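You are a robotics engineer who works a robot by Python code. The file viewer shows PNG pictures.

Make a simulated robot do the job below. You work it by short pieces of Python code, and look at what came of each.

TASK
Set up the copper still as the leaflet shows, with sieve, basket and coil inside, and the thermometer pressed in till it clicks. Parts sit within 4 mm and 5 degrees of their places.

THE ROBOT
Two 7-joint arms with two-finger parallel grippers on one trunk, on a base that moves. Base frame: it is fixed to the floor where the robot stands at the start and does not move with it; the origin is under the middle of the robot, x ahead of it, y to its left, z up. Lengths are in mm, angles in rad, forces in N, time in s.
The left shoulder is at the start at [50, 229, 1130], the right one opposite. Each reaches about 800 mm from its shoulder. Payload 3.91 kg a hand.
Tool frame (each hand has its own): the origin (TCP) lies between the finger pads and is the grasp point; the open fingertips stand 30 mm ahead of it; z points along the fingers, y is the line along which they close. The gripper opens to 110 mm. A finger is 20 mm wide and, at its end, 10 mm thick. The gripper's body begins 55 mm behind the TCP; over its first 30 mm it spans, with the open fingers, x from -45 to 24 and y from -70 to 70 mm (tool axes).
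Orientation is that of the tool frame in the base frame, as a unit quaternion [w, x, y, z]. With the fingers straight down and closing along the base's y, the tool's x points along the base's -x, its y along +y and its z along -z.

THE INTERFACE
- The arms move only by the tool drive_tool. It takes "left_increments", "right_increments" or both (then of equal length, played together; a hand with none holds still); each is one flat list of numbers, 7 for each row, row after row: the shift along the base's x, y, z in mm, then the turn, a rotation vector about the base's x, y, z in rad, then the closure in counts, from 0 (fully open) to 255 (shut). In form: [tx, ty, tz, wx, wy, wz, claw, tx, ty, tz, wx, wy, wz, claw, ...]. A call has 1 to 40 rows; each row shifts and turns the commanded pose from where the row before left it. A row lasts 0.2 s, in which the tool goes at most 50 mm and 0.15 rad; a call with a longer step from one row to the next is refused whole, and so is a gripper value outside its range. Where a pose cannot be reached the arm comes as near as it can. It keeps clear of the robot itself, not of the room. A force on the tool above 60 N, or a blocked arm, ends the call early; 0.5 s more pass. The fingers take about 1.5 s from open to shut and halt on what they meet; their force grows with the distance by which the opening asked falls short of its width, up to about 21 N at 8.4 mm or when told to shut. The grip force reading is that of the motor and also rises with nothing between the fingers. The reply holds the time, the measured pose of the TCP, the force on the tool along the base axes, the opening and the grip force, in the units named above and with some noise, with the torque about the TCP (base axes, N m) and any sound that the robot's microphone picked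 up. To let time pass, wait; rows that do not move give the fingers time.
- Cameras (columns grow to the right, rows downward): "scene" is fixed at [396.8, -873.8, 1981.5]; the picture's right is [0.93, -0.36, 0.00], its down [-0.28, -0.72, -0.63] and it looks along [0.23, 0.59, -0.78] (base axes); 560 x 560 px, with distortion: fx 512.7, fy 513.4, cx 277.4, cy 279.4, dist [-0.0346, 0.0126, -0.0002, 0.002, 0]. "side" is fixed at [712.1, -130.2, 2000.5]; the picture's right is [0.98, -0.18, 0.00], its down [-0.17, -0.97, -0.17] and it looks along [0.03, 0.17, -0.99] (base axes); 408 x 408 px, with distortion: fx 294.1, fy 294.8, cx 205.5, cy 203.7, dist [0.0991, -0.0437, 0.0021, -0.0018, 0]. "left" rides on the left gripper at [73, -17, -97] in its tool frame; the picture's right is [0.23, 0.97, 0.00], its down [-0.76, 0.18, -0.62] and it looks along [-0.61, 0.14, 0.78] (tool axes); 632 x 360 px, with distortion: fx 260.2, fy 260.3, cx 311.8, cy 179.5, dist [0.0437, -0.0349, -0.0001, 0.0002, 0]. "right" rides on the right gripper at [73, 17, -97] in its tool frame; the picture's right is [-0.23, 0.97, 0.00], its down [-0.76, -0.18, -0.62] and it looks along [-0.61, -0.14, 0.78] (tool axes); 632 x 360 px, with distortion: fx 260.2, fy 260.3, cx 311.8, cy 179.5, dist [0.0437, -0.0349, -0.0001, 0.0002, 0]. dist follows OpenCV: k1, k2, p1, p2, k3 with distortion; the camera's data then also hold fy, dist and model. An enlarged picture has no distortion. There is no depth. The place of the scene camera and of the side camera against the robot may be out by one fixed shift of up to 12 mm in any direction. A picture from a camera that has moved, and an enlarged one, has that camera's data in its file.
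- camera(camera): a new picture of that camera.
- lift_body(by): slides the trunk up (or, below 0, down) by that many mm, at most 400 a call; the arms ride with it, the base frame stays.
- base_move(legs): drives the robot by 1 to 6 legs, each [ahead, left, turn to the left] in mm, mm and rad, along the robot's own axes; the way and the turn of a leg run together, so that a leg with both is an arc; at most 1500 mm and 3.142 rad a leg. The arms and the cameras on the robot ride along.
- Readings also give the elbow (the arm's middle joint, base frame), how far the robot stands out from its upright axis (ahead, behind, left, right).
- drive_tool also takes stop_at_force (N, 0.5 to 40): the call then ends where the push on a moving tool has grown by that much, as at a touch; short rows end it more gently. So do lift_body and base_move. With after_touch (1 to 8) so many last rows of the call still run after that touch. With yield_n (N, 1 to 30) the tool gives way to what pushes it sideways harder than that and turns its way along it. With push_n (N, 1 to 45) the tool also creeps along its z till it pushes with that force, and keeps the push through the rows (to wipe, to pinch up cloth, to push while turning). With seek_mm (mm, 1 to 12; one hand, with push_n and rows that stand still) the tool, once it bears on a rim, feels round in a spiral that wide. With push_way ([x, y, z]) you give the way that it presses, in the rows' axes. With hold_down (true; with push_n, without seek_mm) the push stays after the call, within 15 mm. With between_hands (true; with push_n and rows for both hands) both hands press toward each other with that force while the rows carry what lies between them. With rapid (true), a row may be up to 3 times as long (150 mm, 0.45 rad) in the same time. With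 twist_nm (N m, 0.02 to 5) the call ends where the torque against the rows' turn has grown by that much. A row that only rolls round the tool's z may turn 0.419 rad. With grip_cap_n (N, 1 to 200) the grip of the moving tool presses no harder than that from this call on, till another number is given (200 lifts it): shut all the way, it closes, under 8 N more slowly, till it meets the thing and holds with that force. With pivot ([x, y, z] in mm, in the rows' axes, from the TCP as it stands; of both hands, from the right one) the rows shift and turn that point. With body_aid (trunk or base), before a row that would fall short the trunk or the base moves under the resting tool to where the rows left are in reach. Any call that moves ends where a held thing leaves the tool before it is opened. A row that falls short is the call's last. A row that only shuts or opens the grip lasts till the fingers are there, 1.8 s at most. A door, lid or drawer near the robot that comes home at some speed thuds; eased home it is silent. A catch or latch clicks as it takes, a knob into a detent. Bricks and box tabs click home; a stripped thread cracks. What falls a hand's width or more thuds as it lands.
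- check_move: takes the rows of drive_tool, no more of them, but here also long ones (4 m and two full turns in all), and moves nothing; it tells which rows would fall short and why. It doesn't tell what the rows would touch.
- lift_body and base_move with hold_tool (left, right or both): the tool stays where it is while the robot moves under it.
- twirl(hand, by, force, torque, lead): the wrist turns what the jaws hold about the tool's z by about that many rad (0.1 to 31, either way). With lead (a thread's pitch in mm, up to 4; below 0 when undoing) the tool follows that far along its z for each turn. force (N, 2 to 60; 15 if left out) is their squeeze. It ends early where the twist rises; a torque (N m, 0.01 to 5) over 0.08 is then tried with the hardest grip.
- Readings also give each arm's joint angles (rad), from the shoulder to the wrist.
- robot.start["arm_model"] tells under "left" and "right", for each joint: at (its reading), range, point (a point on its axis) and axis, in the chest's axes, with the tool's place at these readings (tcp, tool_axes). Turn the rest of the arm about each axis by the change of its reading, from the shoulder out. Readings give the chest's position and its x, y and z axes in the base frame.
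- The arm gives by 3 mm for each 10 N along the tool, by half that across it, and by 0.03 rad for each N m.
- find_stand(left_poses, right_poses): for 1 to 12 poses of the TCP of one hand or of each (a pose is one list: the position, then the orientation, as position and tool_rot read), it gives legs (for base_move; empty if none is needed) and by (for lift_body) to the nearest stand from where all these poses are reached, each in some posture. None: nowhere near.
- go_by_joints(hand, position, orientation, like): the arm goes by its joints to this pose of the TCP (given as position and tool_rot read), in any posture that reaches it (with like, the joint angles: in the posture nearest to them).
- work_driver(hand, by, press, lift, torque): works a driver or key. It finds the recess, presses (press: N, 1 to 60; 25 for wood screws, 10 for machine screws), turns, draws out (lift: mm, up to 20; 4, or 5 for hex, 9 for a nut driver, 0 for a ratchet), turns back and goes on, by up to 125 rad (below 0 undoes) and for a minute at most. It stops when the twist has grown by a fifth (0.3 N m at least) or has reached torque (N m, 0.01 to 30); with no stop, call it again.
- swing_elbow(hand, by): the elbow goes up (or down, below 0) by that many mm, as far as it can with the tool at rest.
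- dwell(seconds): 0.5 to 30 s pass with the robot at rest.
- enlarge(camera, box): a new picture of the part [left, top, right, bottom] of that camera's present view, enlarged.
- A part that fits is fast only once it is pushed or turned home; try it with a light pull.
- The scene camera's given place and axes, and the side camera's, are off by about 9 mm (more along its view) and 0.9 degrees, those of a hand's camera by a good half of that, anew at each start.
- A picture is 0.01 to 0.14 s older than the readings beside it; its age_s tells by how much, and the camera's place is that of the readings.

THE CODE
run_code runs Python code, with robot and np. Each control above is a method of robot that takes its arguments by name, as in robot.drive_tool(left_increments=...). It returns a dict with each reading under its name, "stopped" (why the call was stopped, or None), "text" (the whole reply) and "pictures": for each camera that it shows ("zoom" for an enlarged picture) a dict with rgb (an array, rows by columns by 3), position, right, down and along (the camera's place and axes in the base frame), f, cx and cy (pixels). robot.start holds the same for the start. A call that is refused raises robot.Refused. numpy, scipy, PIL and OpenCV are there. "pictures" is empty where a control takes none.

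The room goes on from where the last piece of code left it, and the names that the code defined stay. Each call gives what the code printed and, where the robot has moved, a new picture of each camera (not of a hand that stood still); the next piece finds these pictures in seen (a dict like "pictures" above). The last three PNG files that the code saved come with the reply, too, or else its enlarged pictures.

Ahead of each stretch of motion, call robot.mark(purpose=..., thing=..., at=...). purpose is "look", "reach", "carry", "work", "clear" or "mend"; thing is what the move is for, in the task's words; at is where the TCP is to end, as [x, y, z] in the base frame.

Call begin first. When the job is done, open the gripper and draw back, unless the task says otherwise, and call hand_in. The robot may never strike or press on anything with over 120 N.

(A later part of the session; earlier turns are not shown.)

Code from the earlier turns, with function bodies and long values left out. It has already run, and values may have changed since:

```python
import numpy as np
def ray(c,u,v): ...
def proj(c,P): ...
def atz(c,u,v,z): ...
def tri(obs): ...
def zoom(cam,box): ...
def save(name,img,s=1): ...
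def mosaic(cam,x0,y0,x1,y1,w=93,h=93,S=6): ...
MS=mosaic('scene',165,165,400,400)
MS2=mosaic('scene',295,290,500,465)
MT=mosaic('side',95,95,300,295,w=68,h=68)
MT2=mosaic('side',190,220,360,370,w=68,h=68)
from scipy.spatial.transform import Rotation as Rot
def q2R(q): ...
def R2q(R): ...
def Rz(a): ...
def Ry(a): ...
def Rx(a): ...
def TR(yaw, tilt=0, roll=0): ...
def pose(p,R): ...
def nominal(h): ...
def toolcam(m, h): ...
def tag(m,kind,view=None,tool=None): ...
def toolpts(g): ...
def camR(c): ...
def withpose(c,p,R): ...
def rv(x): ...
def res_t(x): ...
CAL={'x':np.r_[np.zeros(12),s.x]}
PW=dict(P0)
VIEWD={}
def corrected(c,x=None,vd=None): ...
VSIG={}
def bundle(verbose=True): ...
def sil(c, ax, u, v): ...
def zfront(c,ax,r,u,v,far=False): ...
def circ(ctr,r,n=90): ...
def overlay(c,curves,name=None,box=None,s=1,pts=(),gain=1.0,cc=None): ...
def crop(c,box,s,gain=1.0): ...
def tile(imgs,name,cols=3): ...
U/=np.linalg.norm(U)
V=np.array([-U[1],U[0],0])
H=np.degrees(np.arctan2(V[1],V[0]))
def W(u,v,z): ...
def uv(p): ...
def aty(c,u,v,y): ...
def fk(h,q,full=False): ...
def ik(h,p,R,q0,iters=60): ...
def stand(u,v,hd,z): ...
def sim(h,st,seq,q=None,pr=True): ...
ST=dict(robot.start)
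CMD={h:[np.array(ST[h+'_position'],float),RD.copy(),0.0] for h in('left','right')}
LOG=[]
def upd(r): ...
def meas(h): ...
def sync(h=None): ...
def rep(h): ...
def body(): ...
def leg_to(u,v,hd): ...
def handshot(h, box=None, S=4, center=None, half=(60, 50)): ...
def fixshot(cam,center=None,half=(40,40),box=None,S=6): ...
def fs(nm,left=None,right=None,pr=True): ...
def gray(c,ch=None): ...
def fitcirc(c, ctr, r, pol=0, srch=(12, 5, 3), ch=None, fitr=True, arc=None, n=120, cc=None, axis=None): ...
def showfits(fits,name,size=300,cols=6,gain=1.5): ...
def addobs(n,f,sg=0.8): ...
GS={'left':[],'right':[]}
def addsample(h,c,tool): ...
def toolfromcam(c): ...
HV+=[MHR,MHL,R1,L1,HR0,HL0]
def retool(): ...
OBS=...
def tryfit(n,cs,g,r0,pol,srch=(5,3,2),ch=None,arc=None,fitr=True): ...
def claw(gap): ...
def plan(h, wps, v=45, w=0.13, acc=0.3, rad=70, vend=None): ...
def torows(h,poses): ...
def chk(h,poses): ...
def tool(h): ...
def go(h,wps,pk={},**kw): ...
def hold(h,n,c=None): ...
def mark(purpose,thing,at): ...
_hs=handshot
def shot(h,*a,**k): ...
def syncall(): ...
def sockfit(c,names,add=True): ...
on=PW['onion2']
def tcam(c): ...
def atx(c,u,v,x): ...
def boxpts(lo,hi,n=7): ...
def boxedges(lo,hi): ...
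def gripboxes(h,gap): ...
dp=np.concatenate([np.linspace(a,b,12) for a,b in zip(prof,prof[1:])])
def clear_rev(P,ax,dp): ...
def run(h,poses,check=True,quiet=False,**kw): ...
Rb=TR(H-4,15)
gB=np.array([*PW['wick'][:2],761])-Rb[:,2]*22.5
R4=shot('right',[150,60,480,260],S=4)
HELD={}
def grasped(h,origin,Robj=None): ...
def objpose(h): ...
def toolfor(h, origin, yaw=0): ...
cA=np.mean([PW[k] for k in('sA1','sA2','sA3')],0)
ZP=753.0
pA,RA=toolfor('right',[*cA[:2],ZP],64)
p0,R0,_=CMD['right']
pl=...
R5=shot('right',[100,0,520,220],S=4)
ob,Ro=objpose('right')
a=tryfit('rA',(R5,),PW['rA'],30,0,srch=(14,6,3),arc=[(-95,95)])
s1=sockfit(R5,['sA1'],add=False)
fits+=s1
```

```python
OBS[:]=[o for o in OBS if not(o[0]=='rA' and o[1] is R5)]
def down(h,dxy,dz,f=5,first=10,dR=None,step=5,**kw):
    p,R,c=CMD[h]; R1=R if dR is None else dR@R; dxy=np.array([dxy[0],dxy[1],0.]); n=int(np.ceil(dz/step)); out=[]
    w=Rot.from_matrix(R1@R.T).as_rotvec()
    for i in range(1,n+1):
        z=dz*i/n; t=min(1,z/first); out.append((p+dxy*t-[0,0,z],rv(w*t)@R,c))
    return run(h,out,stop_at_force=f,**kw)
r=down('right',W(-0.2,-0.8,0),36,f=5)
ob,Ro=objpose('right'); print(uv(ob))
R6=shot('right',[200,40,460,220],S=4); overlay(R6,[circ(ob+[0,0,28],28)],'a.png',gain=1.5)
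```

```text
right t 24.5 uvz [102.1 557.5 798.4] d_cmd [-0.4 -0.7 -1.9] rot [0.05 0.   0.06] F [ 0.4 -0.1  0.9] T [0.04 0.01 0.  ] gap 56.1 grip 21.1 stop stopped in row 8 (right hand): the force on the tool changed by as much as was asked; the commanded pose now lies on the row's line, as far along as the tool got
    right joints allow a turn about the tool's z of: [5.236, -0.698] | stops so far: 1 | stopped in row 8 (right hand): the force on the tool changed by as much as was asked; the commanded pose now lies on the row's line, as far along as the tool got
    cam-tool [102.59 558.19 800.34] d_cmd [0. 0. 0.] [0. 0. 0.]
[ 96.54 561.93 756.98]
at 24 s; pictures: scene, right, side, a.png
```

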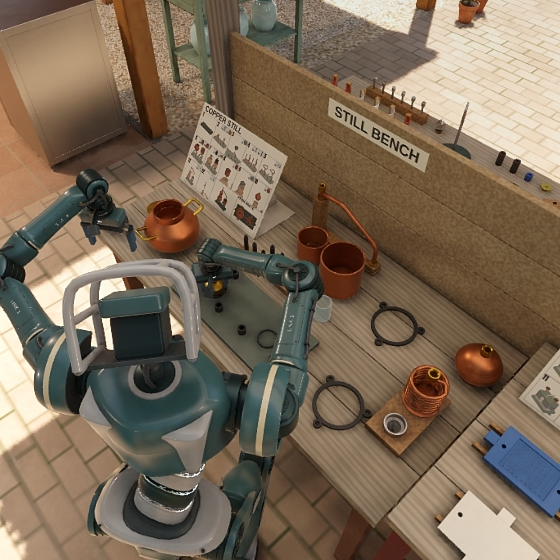

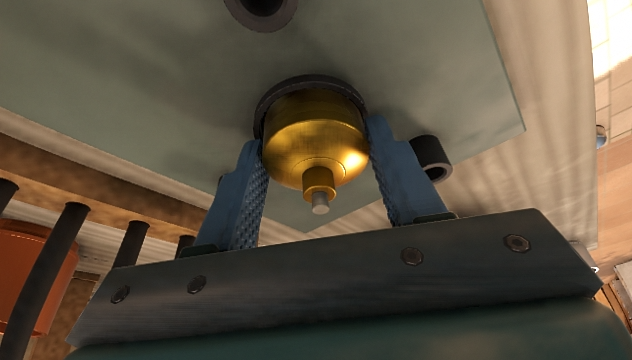

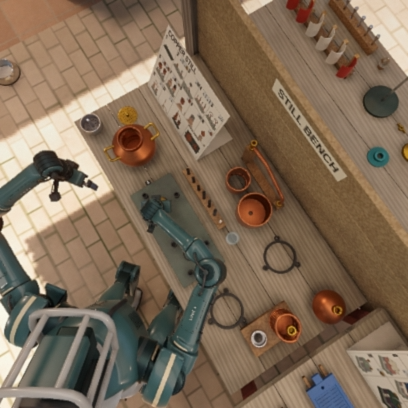

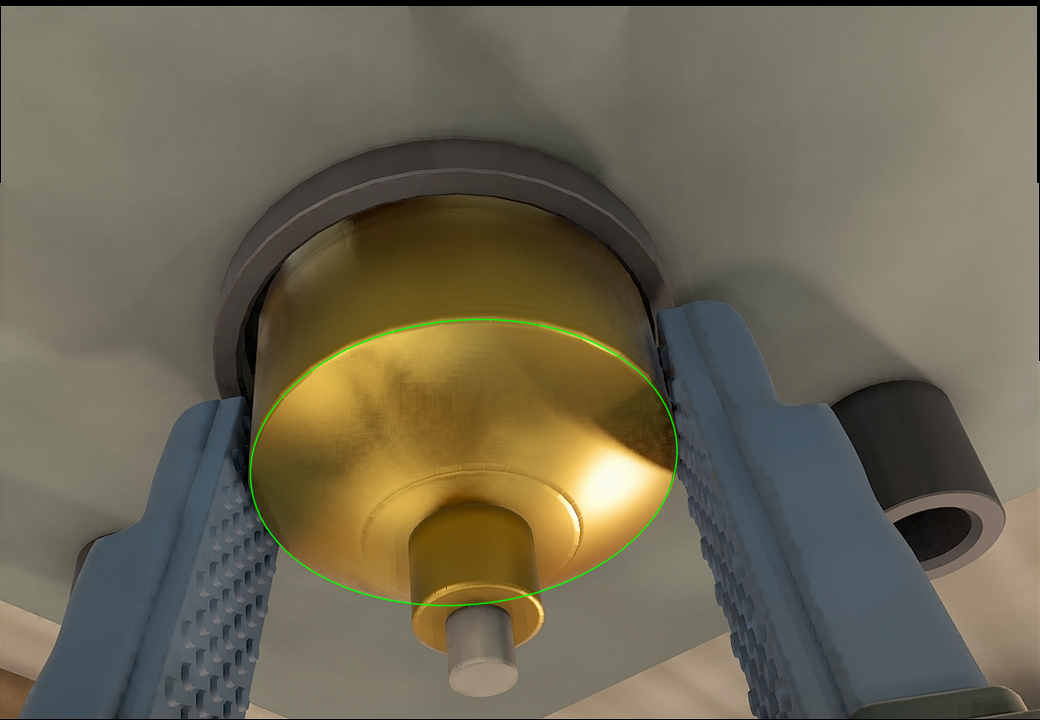

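```python
R6=shot('right',[170,0,560,250],S=4)
overlay(R6,[circ(PW['sA1'],7.4),circ(PW['sA3'],7.4),circ(PW['rA'],30),circ(PW['rA'],33.5),circ(PW['rA']-[0,0,7],33.5)],'a.png',gain=1.5,pts=[PW['pc1'],PW['pc4']])
S5=fixshot('scene',center=[cA],half=(30,30)); overlay(S5,[circ(PW['rA'],33.5)],'b.png',s=1.6,gain=1.3)
print(ST['right_joint angles'],ST['chest position'])
def fkw(h):
    P,R=fk(h,ST[h+'_joint angles']); Rc=np.array(ST['chest axes']).T; return Rc@P+np.array(ST['chest position']),Rc@R
print(uv(fkw('right')[0]))
for l in LOG:
    P,R=fk('right',l['right_joint angles']); Rc=np.array(l['chest axes']).T; print(uv(Rc@P+np.array(l['chest position'])-np.array(l['right_position'])),l['left_position'],l['chest position'])
```

```text
[1.689, 0.065, -1.89, 1.346, -1.585, 1.131, -2.241] [325.9, -359.8, 1030.6]
[102.69 558.58 799.6 ]
[ 0.28 -1.01  0.87] [312.5, 211.1, 1076.4] [325.7, -360.4, 1130.8]
[-1.92  1.57 -0.23] [312.4, 211.2, 976.1] [326.6, -359.0, 1031.9]
[-0.51 -1.04 -0.2 ] [312.5, 211.0, 975.7] [325.2, -359.9, 1028.6]
[-0.91  0.09  0.35] [312.6, 211.0, 975.8] [325.3, -359.9, 1028.6]
[ 0.28 -0.76 -1.22] [312.7, 211.0, 975.8] [325.4, -361.0, 1029.4]
[0.54 1.09 1.2 ] [312.5, 210.9, 975.7] [325.9, -359.8, 1030.6]
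at 24 s; pictures: a.png, b.png
```

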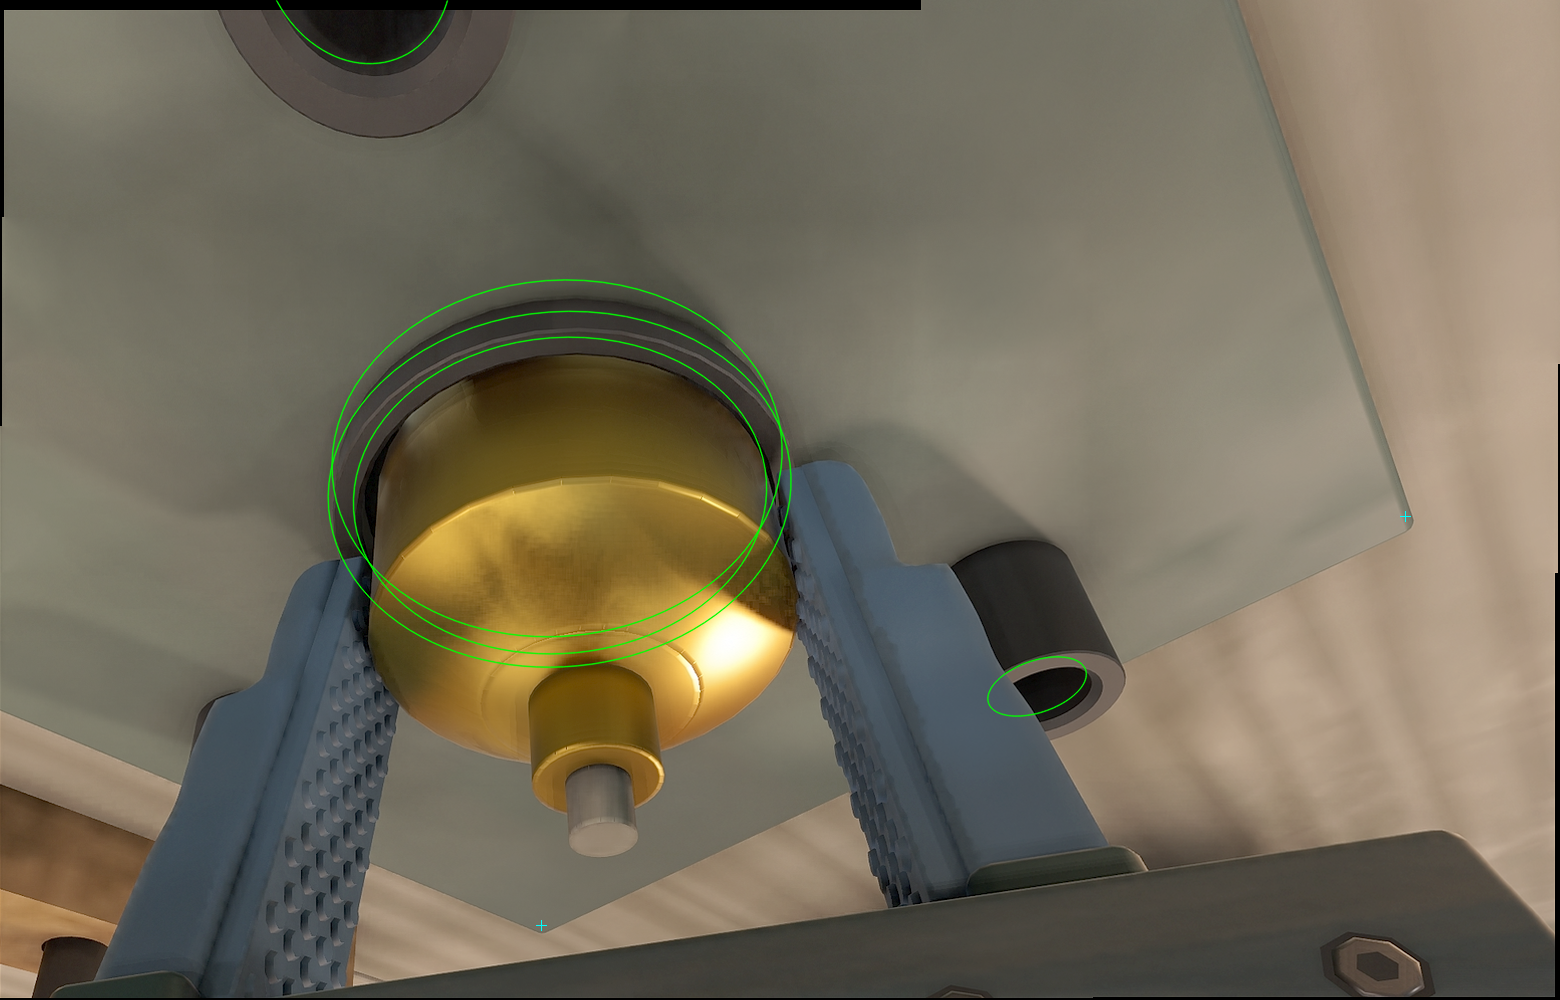

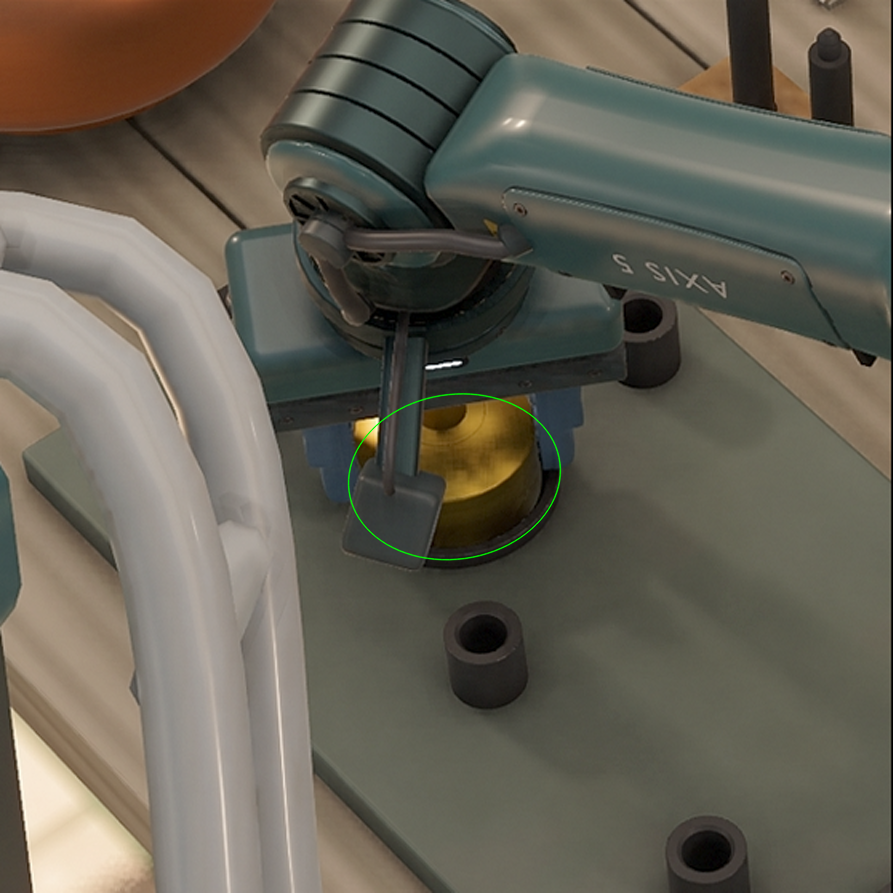

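```python
byt={str(l['time_s']):l for l in LOG}; byt['0']=robot.start
def retool():
    for c in HV:
        l=byt.get(c['view'][1:]) or [x for x in LOG if str(x['time_s'])==c['view'][1:]][-1]; h=c['kind']
        c['tool']=(np.array(l[h+'_position'],float),q2R(l[h+'_tool_rot'])); VSIG[c['view']]=(0.2,0.0008)
retool(); VSIG['R22.2']=(2,0.003); VSIG['R14.4']=(1.2,0.003)
def tool(h): return meas(h)
def shot(h,*a,**k):
    m=_hs(h,*a,**k); VSIG[m['view']]=(0.2,0.0008); HV.append(m); return m
def run(h,poses,check=True,quiet=False,settle=0,**kw):
    poses=list(poses)+[poses[-1]]*settle
    assert len(poses)<=40,len(poses)
    if check:
        t=chk(h,poses)
        if not t.startswith('every row is in reach'): print('NOT RUN:',t); raise RuntimeError('reach')
    r=upd(robot.drive_tool(**{h+'_increments':torows(h,poses)},**kw))
    CMD[h]=[poses[-1][0].copy(),poses[-1][1].copy(),poses[-1][2]]
    if not quiet: rep(h)
    if r['stopped'] or 'push_n' in kw or 'yield_n' in kw: CMD[h][0],CMD[h][1]=meas(h)
    return r
VIEWD.clear()
fits=[]
f=fitcirc(R6,atz(corrected(R6),1043,697,PW['sA1'][2]),7.45,pol=1,srch=(8,4,2),fitr=False,arc=[(-20,200)]); print(f['inl'],f['px']); fits.append(f)
f2=fitcirc(R6,PW['sA3'],7.45,pol=1,srch=(20,8,3),fitr=False); print(f2['inl'],f2['px']); fits.append(f2)
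showfits(fits,'a.png')
OBS.append(('pc1',R6,541,933,2.5))
if f['inl']>0.4: addobs('sA1',f,1.5)
if f2['inl']>0.3: addobs('sA3',f2,2.5)
bundle()
for k,v in VIEWD.items(): print(k,uv(v[:3]),uv(v[3:])*1000)
for n in PW: print(n,uv(PW[n]),CAL['sd'].get(n))
```

```text
0.4931506849315068 [1041.3   698.16]
0.375 [363.85 -29.5 ]
scene [-6.92 15.31  5.47] [ 0.2  -0.15  0.43] sd [3.22 2.43 2.87] [0.12 0.13 0.07]
side [-5.12  3.27  0.3 ] [-0.07 -0.01 -0.37] sd [4.13 3.5  1.66] [0.16 0.19 0.07]
left [ 6.87  4.98 -4.6 ] [ 0.31  0.11 -0.  ] sd [0.36 0.17 0.84] [0.04 0.07 0.05]
right [ 1.74 -2.59 -0.89] [-0.18 -0.14 -0.58] sd [0.32 0.2  0.83] [0.05 0.07 0.05]
tool [  9.67  29.37  55.48  23.63 -64.5   24.95  45.51] rms 0.5239884808691951
big: []
L0 [-0.09  0.03 -0.09] [ 0.19  0.99 -0.03]
L10.7 [0.07 0.06 0.1 ] [ 0.7  -0.54 -0.17]
L8.8 [-0.11 -0.12 -0.1 ] [-1.18  0.85  0.24]
R0 [0.09 0.12 0.24] [ 1.35 -0.53 -0.63]
R10.7 [-0.43 -0.06 -0.02] [-0.11  0.76  0.9 ]
R14.4 [-0.16 -0.68 -0.53] [ 0.16  0.42 -0.45]
R22.2 [ 0.57 -0.36 -0.74] [ 0.02 -0.19  0.1 ]
R24.5 [ 0.21  0.34 -0.08] [ 0.06 -0.22  0.16]
R8.8 [ 0.2  -0.27  0.03] [-0.84 -0.77  0.2 ]
sA1 [ 30.5  524.03 778.02] [0.25 0.27 0.79]
sA2 [ 97.34 639.69 777.92] [0.33 0.34 0.81]
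sA3 [163.96 524.01 777.96] [0.26 0.28 0.8 ]
sB1 [270.71 524.15 777.99] [0.31 0.32 0.81]
sB2 [337.55 639.71 777.97] [0.38 0.37 0.81]
sB3 [404.13 524.36 777.95] [0.46 0.48 0.81]
scrL [-19.88 562.62 745.98] [0.46 0.47 1.02]
scrR [454.46 562.72 745.98] [0.7  0.7  1.03]
pc1 [ -7.62 666.93 753.71] [0.51 0.56 0.91]
pc2 [441.63 667.13 753.71] [0.64 0.6  0.91]
pc3 [441.65 469.08 753.7 ] [0.64 0.68 0.91]
th [293.67 733.43 848.06] [1.27 1.04 1.94]
glass [376.32 742.86 808.17] [1.41 1.75 3.47]
col [185.36 888.42 826.46] [1.09 1.54 2.55]
cond [327.7  868.16 863.82] [0.88 0.96 1.75]
armtop [116.47 988.47 936.02] [1.01 1.32 1.99]
r1a [473.78 906.31 745.79] [1.07 1.02 1.45]
r1b [607.39 917.96 745.8 ] [1.17 1.02 1.45]
r1c [550.34 796.33 745.8 ] [0.98 0.94 1.45]
r2a [540.42 609.8  745.8 ] [0.82 0.86 1.45]
r2b [674.02 609.85 745.8 ] [0.91 0.91 1.45]
r2c [607.   494.13 745.8 ] [0.81 0.87 1.45]
wick [698.5  996.12 798.38] [2.17 1.   2.53]
onion [744.06 872.06 861.95] [1.24 0.93 1.83]
coil [747.75 733.18 903.5 ] [1.09 0.87 1.7 ]
funnel [747.81 623.22 783.01] [0.91 0.88 1.74]
bpost [-366.97  485.28  806.99] [0.71 2.86 2.97]
pc4 [ -7.24 468.2  753.71] [0.55 0.66 0.92]
sknob [-334.77  639.76  761.95] [0.75 1.53 2.35]
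pot [-172.81  595.8   878.71] [0.72 1.07 1.44]
rA [ 97.42 562.71 761.15] [0.38 0.34 0.89]
rB [337.2  562.63 761.07] [0.4  0.4  0.88]
onion2 [790.34 917.74 863.03] [1.13 0.98 1.4 ]
at 24 s; pictures: a.png
```

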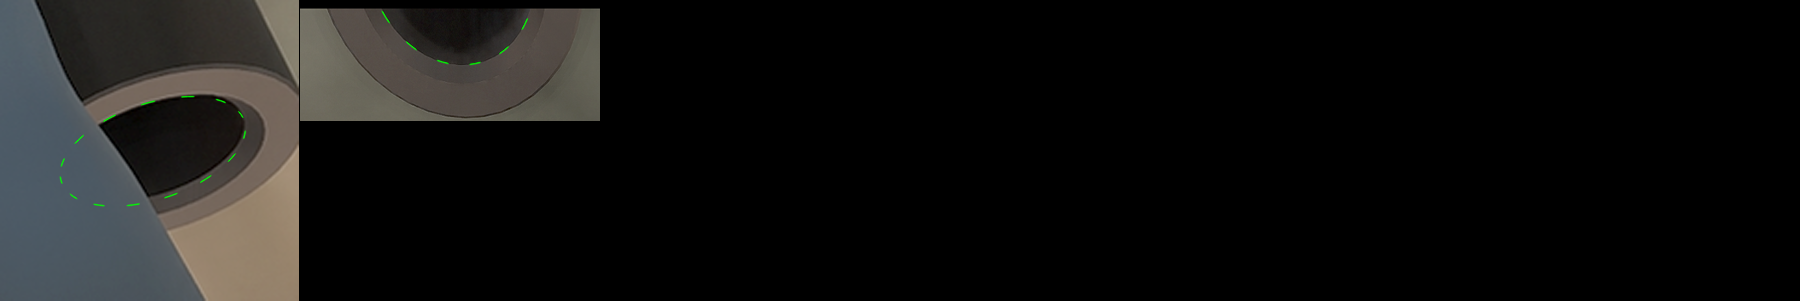

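```python
cA=np.mean([PW[k] for k in('sA1','sA2','sA3')],0); cB=np.mean([PW[k] for k in('sB1','sB2','sB3')],0); ZT=740.3; ZP=754.8
def cyl(p,z0,z1,ro,ri=0): return ('cyl',np.array(p[:2],float),z0,z1,ri,ro)
def box(u0,u1,v0,v1,z0,z1): return ('box',np.array([u0,v0,z0],float),np.array([u1,v1,z1],float))
def cap(a,b,r): return ('cap',np.array(a,float),np.array(b,float),r)
LEGU=[42,84,126,168,210,252]; LEGV=733.2
def potprims(p,zb): return [cyl(p,zb,zb+110,89),cyl(p,zb+110,zb+139,49,45),cap(np.r_[p[:2],zb+120]-V*110,np.r_[p[:2],zb+120]-V*75,28),cap(np.r_[p[:2],zb+120]+V*110,np.r_[p[:2],zb+120]+V*75,28)]
def onionprims(p,zt): return [cyl(p,zt-22,zt,14.5),cyl(p,zt-46,zt-22,40),cyl(p,zt-121,zt-46,62)]
SC={'table':[box(-445,870,422,1070,715,ZT)],'wall':[box(-445,1500,1066,1100,ZT,1100)],'plate':[box(-8,442,468,667,ZT,ZP)],
 'socks':[cyl(PW[k],ZP,779.5,12) for k in('sA1','sA2','sA3','sB1','sB2','sB3')],
 'burner':[cyl(cA,ZP,ZP+30,28),cyl(cA,ZP,ZP+58,8)],'glass':[cyl(PW['glass'],ZT,808.5,25.5)],'funnel':[cyl(PW['funnel'],760,783,29)],
 'block':[box(700,795,577,785,ZT,763)],'rack':[box(22,316,716,750,ZT,760)],'th':[cyl(PW['th'],760,851,4.5),cyl(PW['th'],760,778,11)],
 'ring1':[cyl(np.mean([PW[k] for k in('r1a','r1b','r1c')],0),ZT,746,67,56)],'ring2':[cyl(np.mean([PW[k] for k in('r2a','r2b','r2c')],0),ZT,746,67,56)],
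 'pot':potprims(PW['pot'],ZT),'cond':[cyl(PW['cond'],ZT,864,66,62)],'col':[cyl(PW['col'],ZT,827,49.5,45)],'onion':onionprims(PW['onion2'],863),
 'coil':[cyl(PW['coil'],763,880,49),cyl(PW['coil'],880,904,14.5)],'basket':[cyl(PW['bpost'],ZT,780,42,39),cyl(PW['bpost'],ZT,807,5)],'sieve':[cyl(PW['sknob'],ZT,743,42),cyl(PW['sknob'],ZT,762,7)],
 'leaflet':[cap(W(u,800+150*t,ZT+10+260*t),W(u,800+150*t,ZT),22) for u in np.arange(-420,-10,35) for t in(0,.25,.5,.75,1)],
 'pipe':[cyl(PW['armtop'],880,936,12),cap(W(117,988,900),W(190,988,900),8),cap(W(190,988,900),W(356,988,805),8),cap(W(356,988,805),W(356,988,760),8)],'pstand':[box(98,135,970,1006,ZT,880),box(98,375,970,1006,ZT,748),box(338,375,970,1006,ZT,760)]}
for i,u in enumerate(LEGU): SC['l%d'%(i+1)]=[cyl(W(u,LEGV,0),ZT,835 if i<3 else 890,7)]
def sdf(pr,P):
    if pr[0]=='cyl':
        _,c,z0,z1,ri,ro=pr; r=np.linalg.norm(P[:,:2]-c,axis=1); a=np.maximum(r-ro,ri-r) if ri>0 else r-ro; b=np.maximum(z0-P[:,2],P[:,2]-z1); q=np.c_[a,b]
    elif pr[0]=='box':
        Q=np.c_[P@U,P@V,P[:,2]]; q=np.maximum(pr[1]-Q,Q-pr[2])
    else:
        _,a,b,r=pr; d=b-a; t=np.clip((P-a)@d/(d@d+1e-9),0,1); return np.linalg.norm(P-a-t[:,None]*d,axis=1)-r
    return np.linalg.norm(np.maximum(q,0),axis=1)+np.minimum(q.max(1),0)
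def gpts(lo,hi,st=7):
    return np.stack(np.meshgrid(*[np.linspace(a,b,max(2,int(np.ceil((b-a)/st))+1)) for a,b in zip(lo,hi)],indexing='ij'),-1).reshape(-1,3)
def revpts(prof,n=24):
    return np.concatenate([circ([0,0,z],r,n) for r,z in prof])
def clear(h,poses,skip=(),held=None,gap=None,lim=25,arm=True):
    # least distances of hand, held thing (points in its own frame) and arm to the things on the bench
    p0,R0,c0=CMD[h]; seq=[]; prev=(p0,R0,c0)
    for x in poses:
        n=max(1,int(np.linalg.norm(x[0]-prev[0])/12)); w=Rot.from_matrix(x[1]@prev[1].T).as_rotvec()
        seq+=[(prev[0]+(x[0]-prev[0])*k/n,rv(w*k/n)@prev[1],x[2],k==n) for k in range(1,n+1)]; prev=x
    best={}; q=np.array(ST[h+'_joint angles']); cp=np.array(ST['chest position']); Rc=np.array(ST['chest axes']).T; qs=[]
    for i,(p,R,c,end) in enumerate(seq):
        g=gap if gap is not None else 110.5*(1-c/255)+1.5
        bs=gripboxes(h,g); sets={'fing':p+np.concatenate([gpts(*b,5) for b in bs[4:8]])@R.T,'body':p+np.concatenate([gpts(*b,10) for b in bs[:3]]+[gpts(*bs[8],20)])@R.T,'cam':p+gpts(*bs[3],9)@R.T}
        if held is not None: sets['held']=p+(HELD[h][0]+held@HELD[h][1].T)@R.T
        rad={}
        if arm and end:
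            q,e,er=ik(h,Rc.T@(p-cp),Rc.T@R,q); pts=fk(h,q,True)[2]@Rc.T+cp; qs.append(q)
            sets['upper']=np.linspace(pts[1],pts[3],12); sets['fore']=np.linspace(pts[3],pts[5],14); rad={'upper':62,'fore':50}
        for k,P in sets.items():
            lo=P.min(0);hi=P.max(0); mid=((lo+hi)/2)[None]; ext=np.linalg.norm(hi-lo)/2
            for n,prs in SC.items():
                if n in skip: continue
                for pr in prs:
                    if sdf(pr,mid)[0]-ext-rad.get(k,0)>lim+40: continue
                    d=sdf(pr,P).min()-rad.get(k,0)
                    if d<(lim+(35 if k in rad else 0)) and d<best.get((k,n),(1e9,))[0]: best[(k,n)]=(round(float(d),1),round(i/max(1,len(seq)-1),2))
    print('clear:',', '.join(f'{k}-{n} {v[0]}@{v[1]}' for (k,n),v in sorted(best.items(),key=lambda x:x[1])))
    if qs: print('   rows',len(poses),'q end',qs[-1],'q7',np.min(qs,0)[6].round(2),np.max(qs,0)[6].round(2),'elbow',uv(pts[3]).round())
sync('right'); p0,R0,_=CMD['right']
Rg=TR(H+30); gG=np.array([*PW['glass'][:2],808.])
opening=hold('right',1,claw(72)); CMD['right'][2]=claw(72)
pl=plan('right',[(p0+[0,0,110],R0,None,70),(gG+W(-40,-50,115),Rg,None,60),(gG+[0,0,62],None,None)])
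clear('right',pl+[(gG,Rg,claw(72))]); print(chk('right',opening+pl+[(gG,Rg,claw(72))]))
```

```text
clear: fing-burner 7.0@0.0, fing-glass 11.4@0.95, fing-socks 21.6@0.0, body-th 22.3@1.0, fing-rack 23.2@1.0, fing-plate 24.2@0.0
   rows 14 q end [ 1.77  0.84 -1.96  1.58 -1.44  1.33 -2.33] q7 -2.34 -2.15 elbow [ 656.  655. 1066.]
every row is in reach
at 24 s; pictures: scene, side
```

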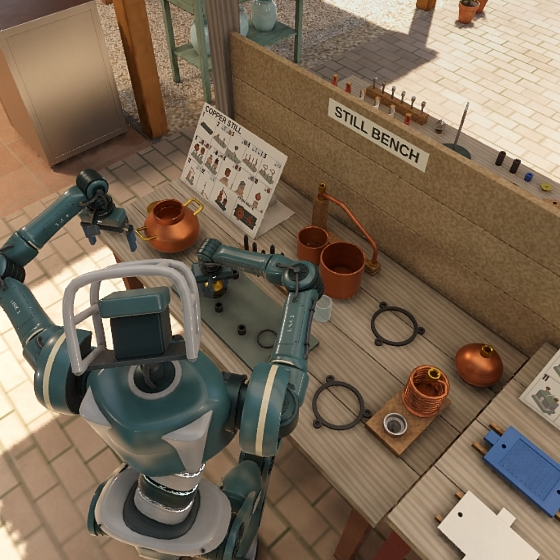

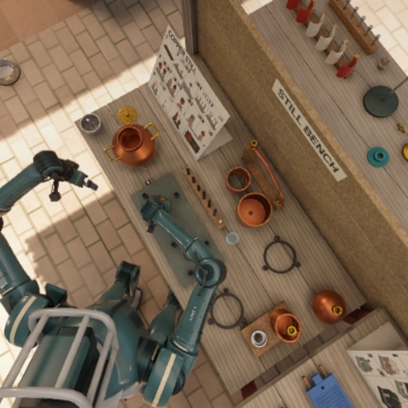

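```python
def letgo(h,thing,gap):
    mark('clear',thing,CMD[h][0]); HELD.pop(h,None)
    return run(h,hold(h,1,claw(gap)),check=False)
letgo('right','burner',72)
mark('reach','glass',gG)
r=run('right',pl,settle=1)
R7=shot('right',center=[PW['glass']-[0,0,30]],S=4,half=(95,85))
fits=[]
o=tryfit('glass',(R7,),PW['glass'],25.5,0,srch=(10,5,3))
overlay(R7,[circ(PW['glass'],25.5),circ([*PW['glass'][:2],ZT],25.5)],'a.png',s=1.5)
```

```text
right t 25.0 uvz [102.1 557.4 798.3] d_cmd [-0.  -0.1 -0.1] rot [0. 0. 0.] F [ 0.5 -0.5  0.5] T [-0.01 -0.04 -0.01] gap 72.0 grip 0.1 stop None
    right joints allow a turn about the tool's z of: [5.236, -0.698] | stops so far: 1
right t 28.0 uvz [377.  742.1 870.3] d_cmd [ 0.7 -0.8  0.3] rot [-0.26  0.33  0.5 ] F [ 0.8  0.7 -1. ] T [ 0.01 -0.   -0.01] gap 72.0 grip 0.1 stop None
    right joints allow a turn about the tool's z of: [5.411, -0.524] | stops so far: 1
glass right R28.0 [375.65 742.27 808.17] 25.39 0.68
at 28 s; pictures: scene, right, side, a.png
```

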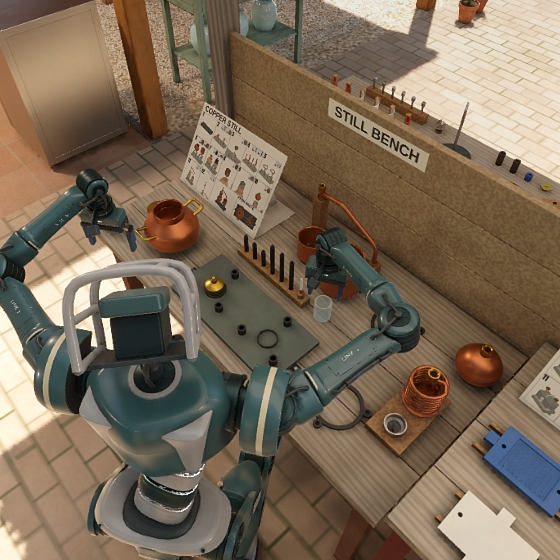

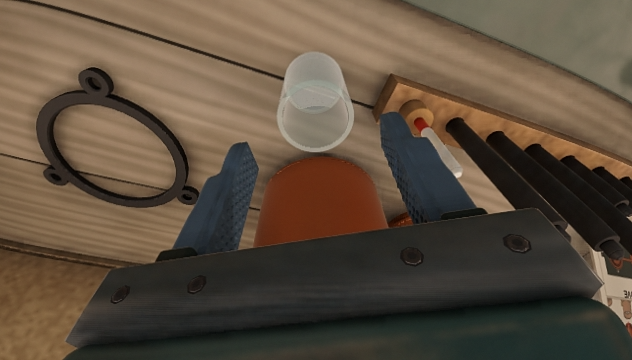

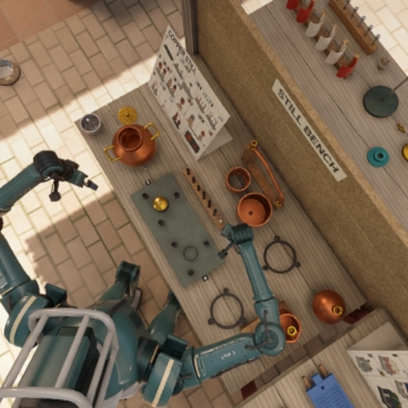

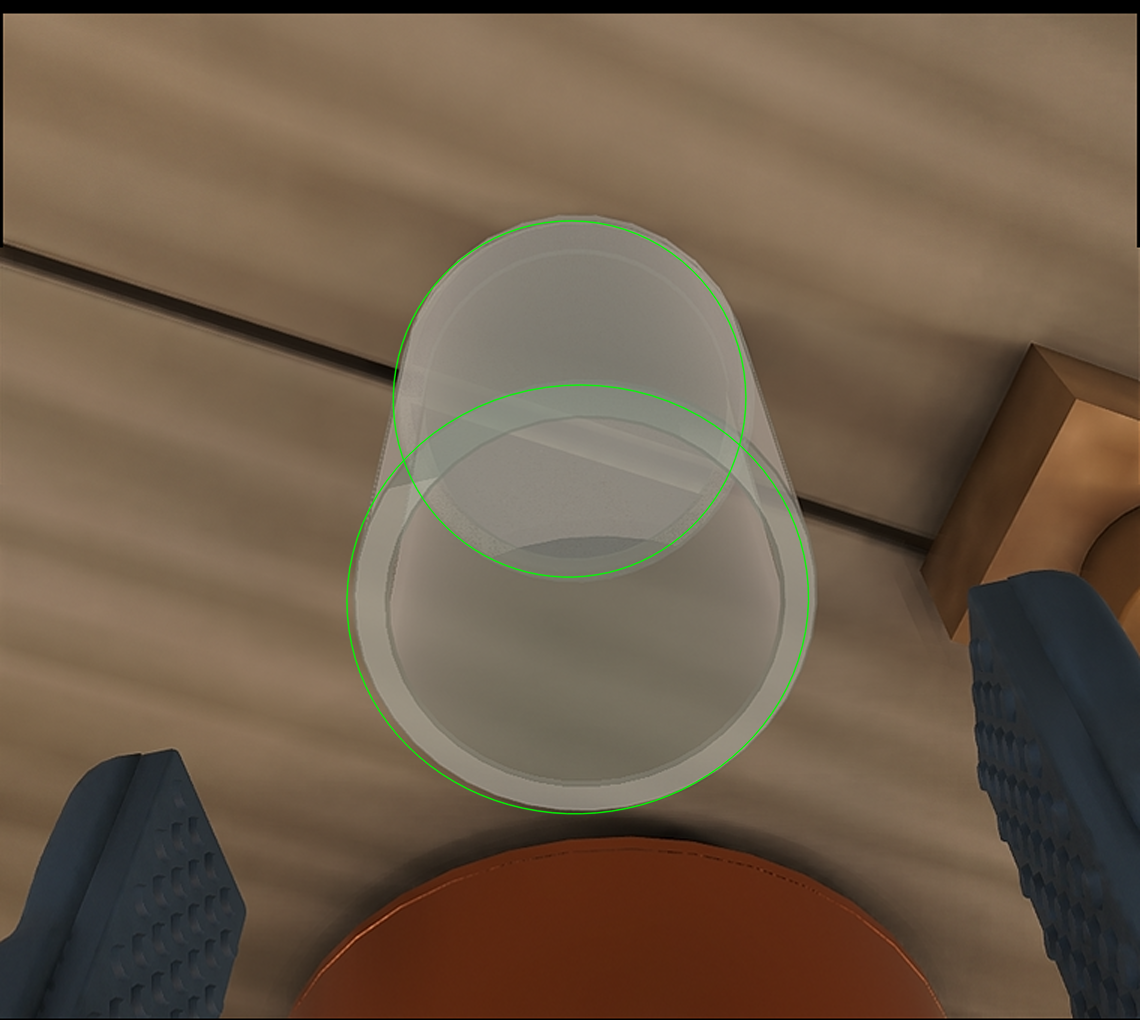

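```python
SC['burner']=[cyl(cA,ZP,ZP+30,28),cyl(cA,ZP,ZP+58,8)]
gl=fits[0]['P'].copy(); sync('right')
gG=np.array([*gl[:2],802.]); mark('reach','glass',gG)
run('right',plan('right',[(gG,Rg,None)],v=28)+[(gG,Rg,255)],grip_cap_n=13)
grasped('right',[*gl[:2],ZT]); SC.pop('glass'); sync('right')
GLP=revpts([(25.5,0),(25.5,34),(25.5,68)])
pB,RB=toolfor('right',[*cB[:2],ZP],30); p0,R0,_=CMD['right']
pl=plan('right',[(p0+[0,0,85],R0,None,50),(pB+W(5,25,75),RB,None,40),(pB+[0,0,22],None,None)])
clear('right',pl,held=GLP,gap=51)
mark('carry','glass',pB)
run('right',pl,settle=2)
R8=shot('right',[130,0,500,220],S=4)
ob,Ro=objpose('right'); print(uv(ob),uv(Ro[:,2])*100)
overlay(R8,[circ(ob,25.5),circ(ob+[0,0,68],25.5),circ(PW['rB'],27.2),circ(PW['rB'],30.7)]+[circ(PW[k],7.4) for k in('sB1','sB2','sB3')],'a.png',gain=1.3)
```

```text
right t 30.7 uvz [374.9 742.8 802.3] d_cmd [-0.7  0.6  0.3] rot [ 0.12 -0.11 -0.06] F [-0.1  0.  -0.2] T [0.03 0.01 0.01] gap 49.8 grip 11.9 stop None
    right joints allow a turn about the tool's z of: [5.411, -0.698] | stops so far: 1
in tool [ 0.92 -0.18 62.  ]
clear: held-table 12.4@0.0, held-plate 22.0@1.0
   rows 10 q end [ 1.83  0.7  -1.88  2.07 -1.47  1.36 -2.23] q7 -2.37 -2.23 elbow [ 616.  656. 1090.]
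right t 33.2 uvz [337.4 561.6 838.4] d_cmd [ 0.8 -1.3 -0.4] rot [-0.15 -0.33  0.05] F [-0.1  0.5 -0.7] T [0.04 0.01 0.03] gap 49.8 grip 12.4 stop None
    right joints allow a turn about the tool's z of: [5.411, -0.698] | stops so far: 1
[338.67 561.31 776.41] [ -0.58   0.27 100.  ]
at 33 s; pictures: scene, right, side, a.png
```

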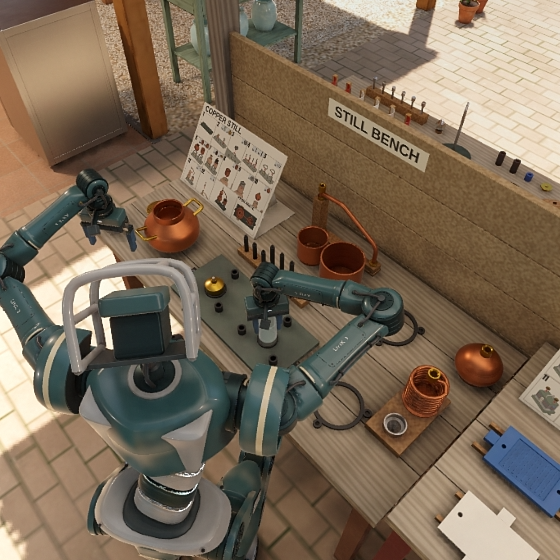

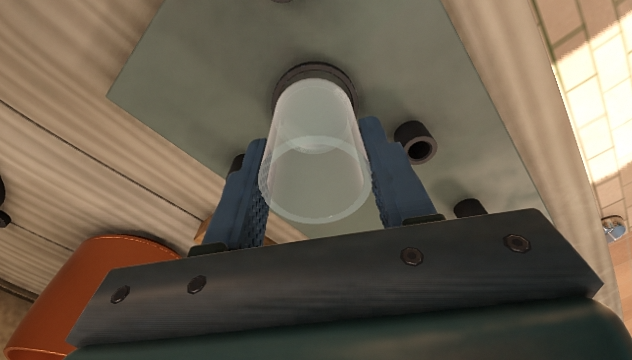

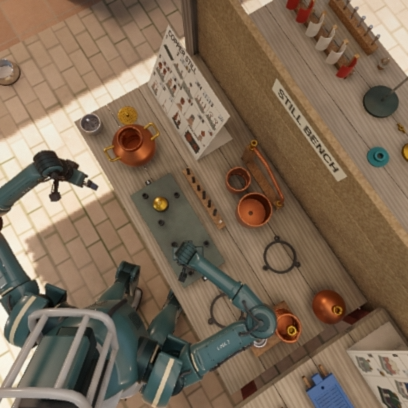

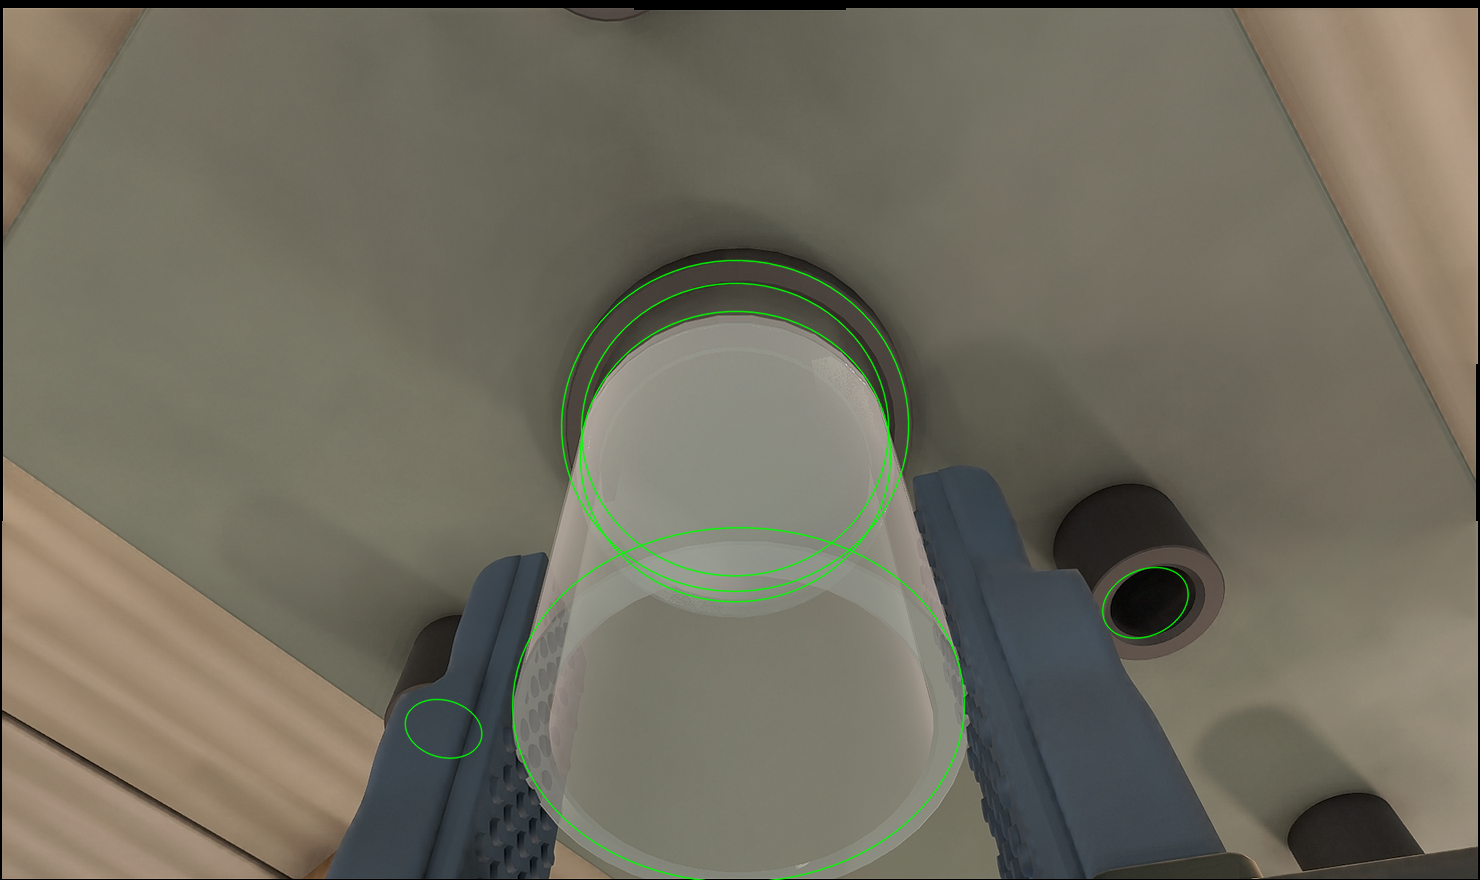

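```python
fs_=sockfit(R8,['sB1'],add=False); fits=[]
a=tryfit('rB',(R8,),PW['rB']-[0,0,6.5],30.7,1,srch=(10,5,3),arc=[(-60,60)],fitr=False)
g=tryfit('g',(R8,),ob,25.2,-1,srch=(8,5,3),arc=[(-70,70)],fitr=False)
d=(cB+(fs_[0]['P']-PW['sB1'])+a[0]['P'])/2-g[0]['P']; print(uv(d))
sync('right')
r=down('right',d,25,f=4)
ob,Ro=objpose('right'); print(uv(ob))
```

```text
sB1 right d [-0.64 -1.13  0.  ] 7.41 1.0
rB right R33.2 [336.86 561.95 754.57] 30.7 1.0
g right R33.2 [338.55 561.43 776.41] 25.2 0.7
[ -1.71   0.35 -10.14]
right t 35.0 uvz [336.2 563.  817.9] d_cmd [0.5 1.1 4.5] rot [-0.04  0.11 -0.  ] F [0.1 0.3 1. ] T [-0.04  0.01 -0.05] gap 49.8 grip 12.9 stop stopped in row 5 (right hand): the force on the tool changed by as much as was asked; the commanded pose now lies on the row's line, as far along as the tool got
    right joints allow a turn about the tool's z of: [5.236, -0.698] | stops so far: 1 | stopped in row 5 (right hand): the force on the tool changed by as much as was asked; the commanded pose now lies on the row's line, as far along as the tool got
[337.39 562.68 755.9 ]
at 35 s; pictures: scene, right, side
```

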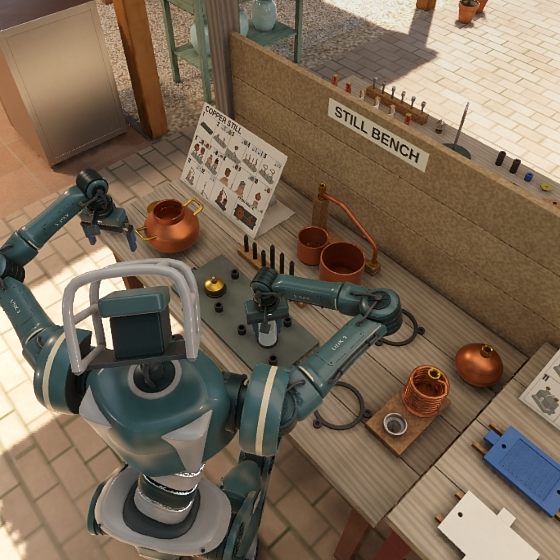

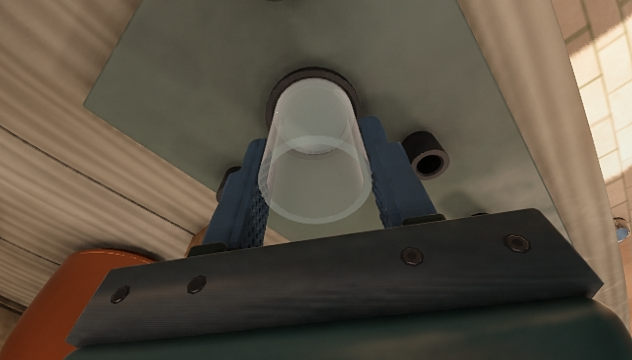

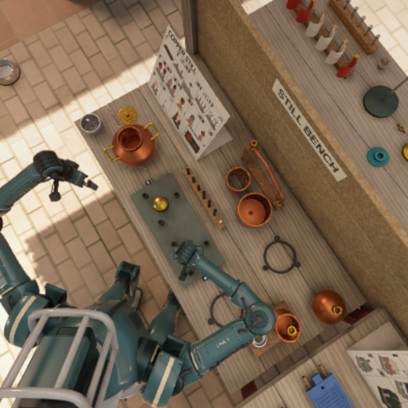

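```python
SC['glass']=[cyl(cB,ZP,ZP+70,25.5)]; ZP=755.0; ZT=740.0
p0,R0,_=CMD['right']; pu=p0+W(20,0,120)
mark('clear','glass',pu); HELD.pop('right')
op=hold('right',1,claw(72)); c0=CMD['right'][2]; CMD['right'][2]=claw(72)
pl=plan('right',[(p0+[0,0,70],R0,None,40),(pu,TR(H+40),claw(76))]); CMD['right'][2]=c0
run('right',op+pl)
mark('reach','funnel',PW['funnel']+[0,0,14])
L=leg_to(272,236,8); print(L)
r=upd(robot.base_move(legs=[L])); print(r['stopped']); body(); sync(); rep('right'); rep('left')
```

```text
right t 37.4 uvz [354.6 562.5 937. ] d_cmd [-1.7 -0.5 -0.9] rot [ 0.41  0.3  -0.17] F [-0.4  0.1  0. ] T [ 0.01 -0.    0.02] gap 75.7 grip 0.2 stop None
    right joints allow a turn about the tool's z of: [5.236, -1.047] | stops so far: 1
[121.19121669068123, 145.82113701576807, -0.49327595785681566]
None
base uv [273.4 230.9] hd 7.6 chest z 1030.9 elbows [-229.  403. 1064.] [ 664.  550. 1136.] qL [1.735, 0.979, -1.37, 1.6, -1.463, 1.904, -2.492] qR [2.044, 0.77, -1.78, 2.08, -1.223, 1.518, -1.939]
right t 39.5 uvz [374.3 619.6 936.5] d_cmd [0. 0. 0.] rot [0. 0. 0.] F [-0.1 -0.1 -0.6] T [ 0.02 -0.01  0.  ] gap 75.7 grip 0.1 stop None
    stops so far: 1
left t 39.5 uvz [-105.   659.2  976.5] d_cmd [0. 0. 0.] rot [0. 0. 0.] F [-0.3  0.1 -0.3] T [-0.01  0.    0.01] gap 110.2 grip 0.0 stop None
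    stops so far: 1
at 39 s; pictures: scene, right, left, side
```

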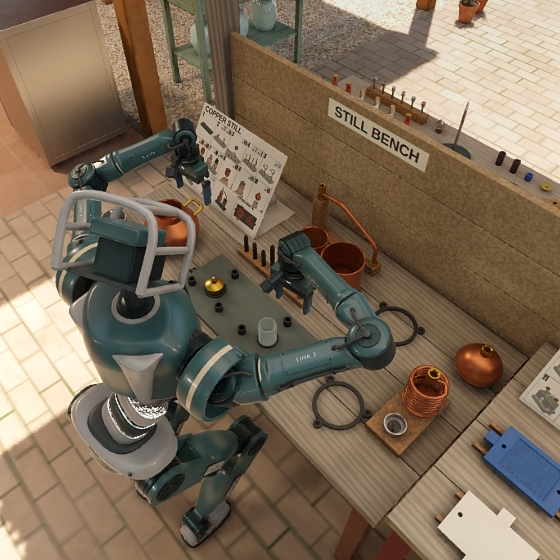

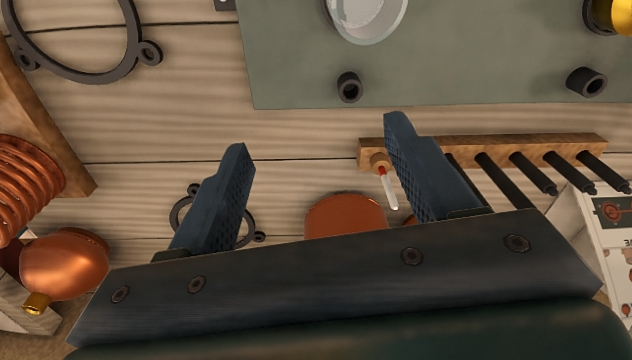

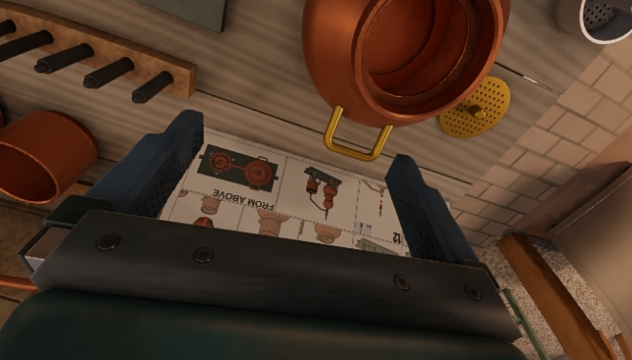

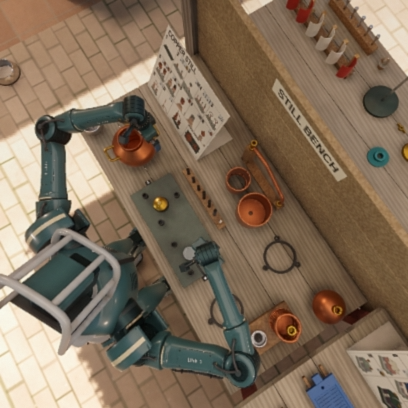

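```python
L3=shot('left',[190,130,400,250],S=6); save('a.png',L3['rgb'][::-1,::-1],1.3)
print('block',[ (uv(p).round(1),e) for p,e in [tri([(corrected(MS2),424,802),(corrected(MT2),300,645)]),tri([(corrected(MS2),627,990),(corrected(MT2),395,797)])]])
print('funnel low',zfront(MS2,PW['funnel'],28.5,603,890),'spout',uv(tri([(corrected(MS2),586.5,843),(corrected(MT2),400,680)])[0]))
print('rack',uv(tri([(corrected(MS),820,836),(corrected(MT),746,808)])[0]))
R9=shot('right',[0,0,632,250],S=3)
overlay(R9,[circ(PW['sB2'],7.4),circ(PW['sA2'],7.4),circ([*cB[:2],ZP+69],25.4),circ(PW['onion2'],14.3)],'b.png',pts=[PW['th'],PW['pc2'],PW['r2a']]+[W(u,LEGV,835 if u<150 else 890) for u in LEGU])
L4=shot('left',[0,0,632,180],S=3)
overlay(L4,[circ(PW['pot'],45),circ(PW['pot'],49),circ(PW['col'],49)],'c.png',pts=[PW['pc1'],PW['sknob']]+[W(u,LEGV,835 if u<150 else 890) for u in LEGU])
```

```text
block [(array([693. , 579.2, 758.9]), [0.2, 0.2]), (array([802.6, 580. , 762.8]), [1.6, 1.6])]
funnel low 763.2 spout [749.13 622.94 746.17]
rack [318.28 715.89 762.96]
at 39 s; pictures: a.png, b.png, c.png
```

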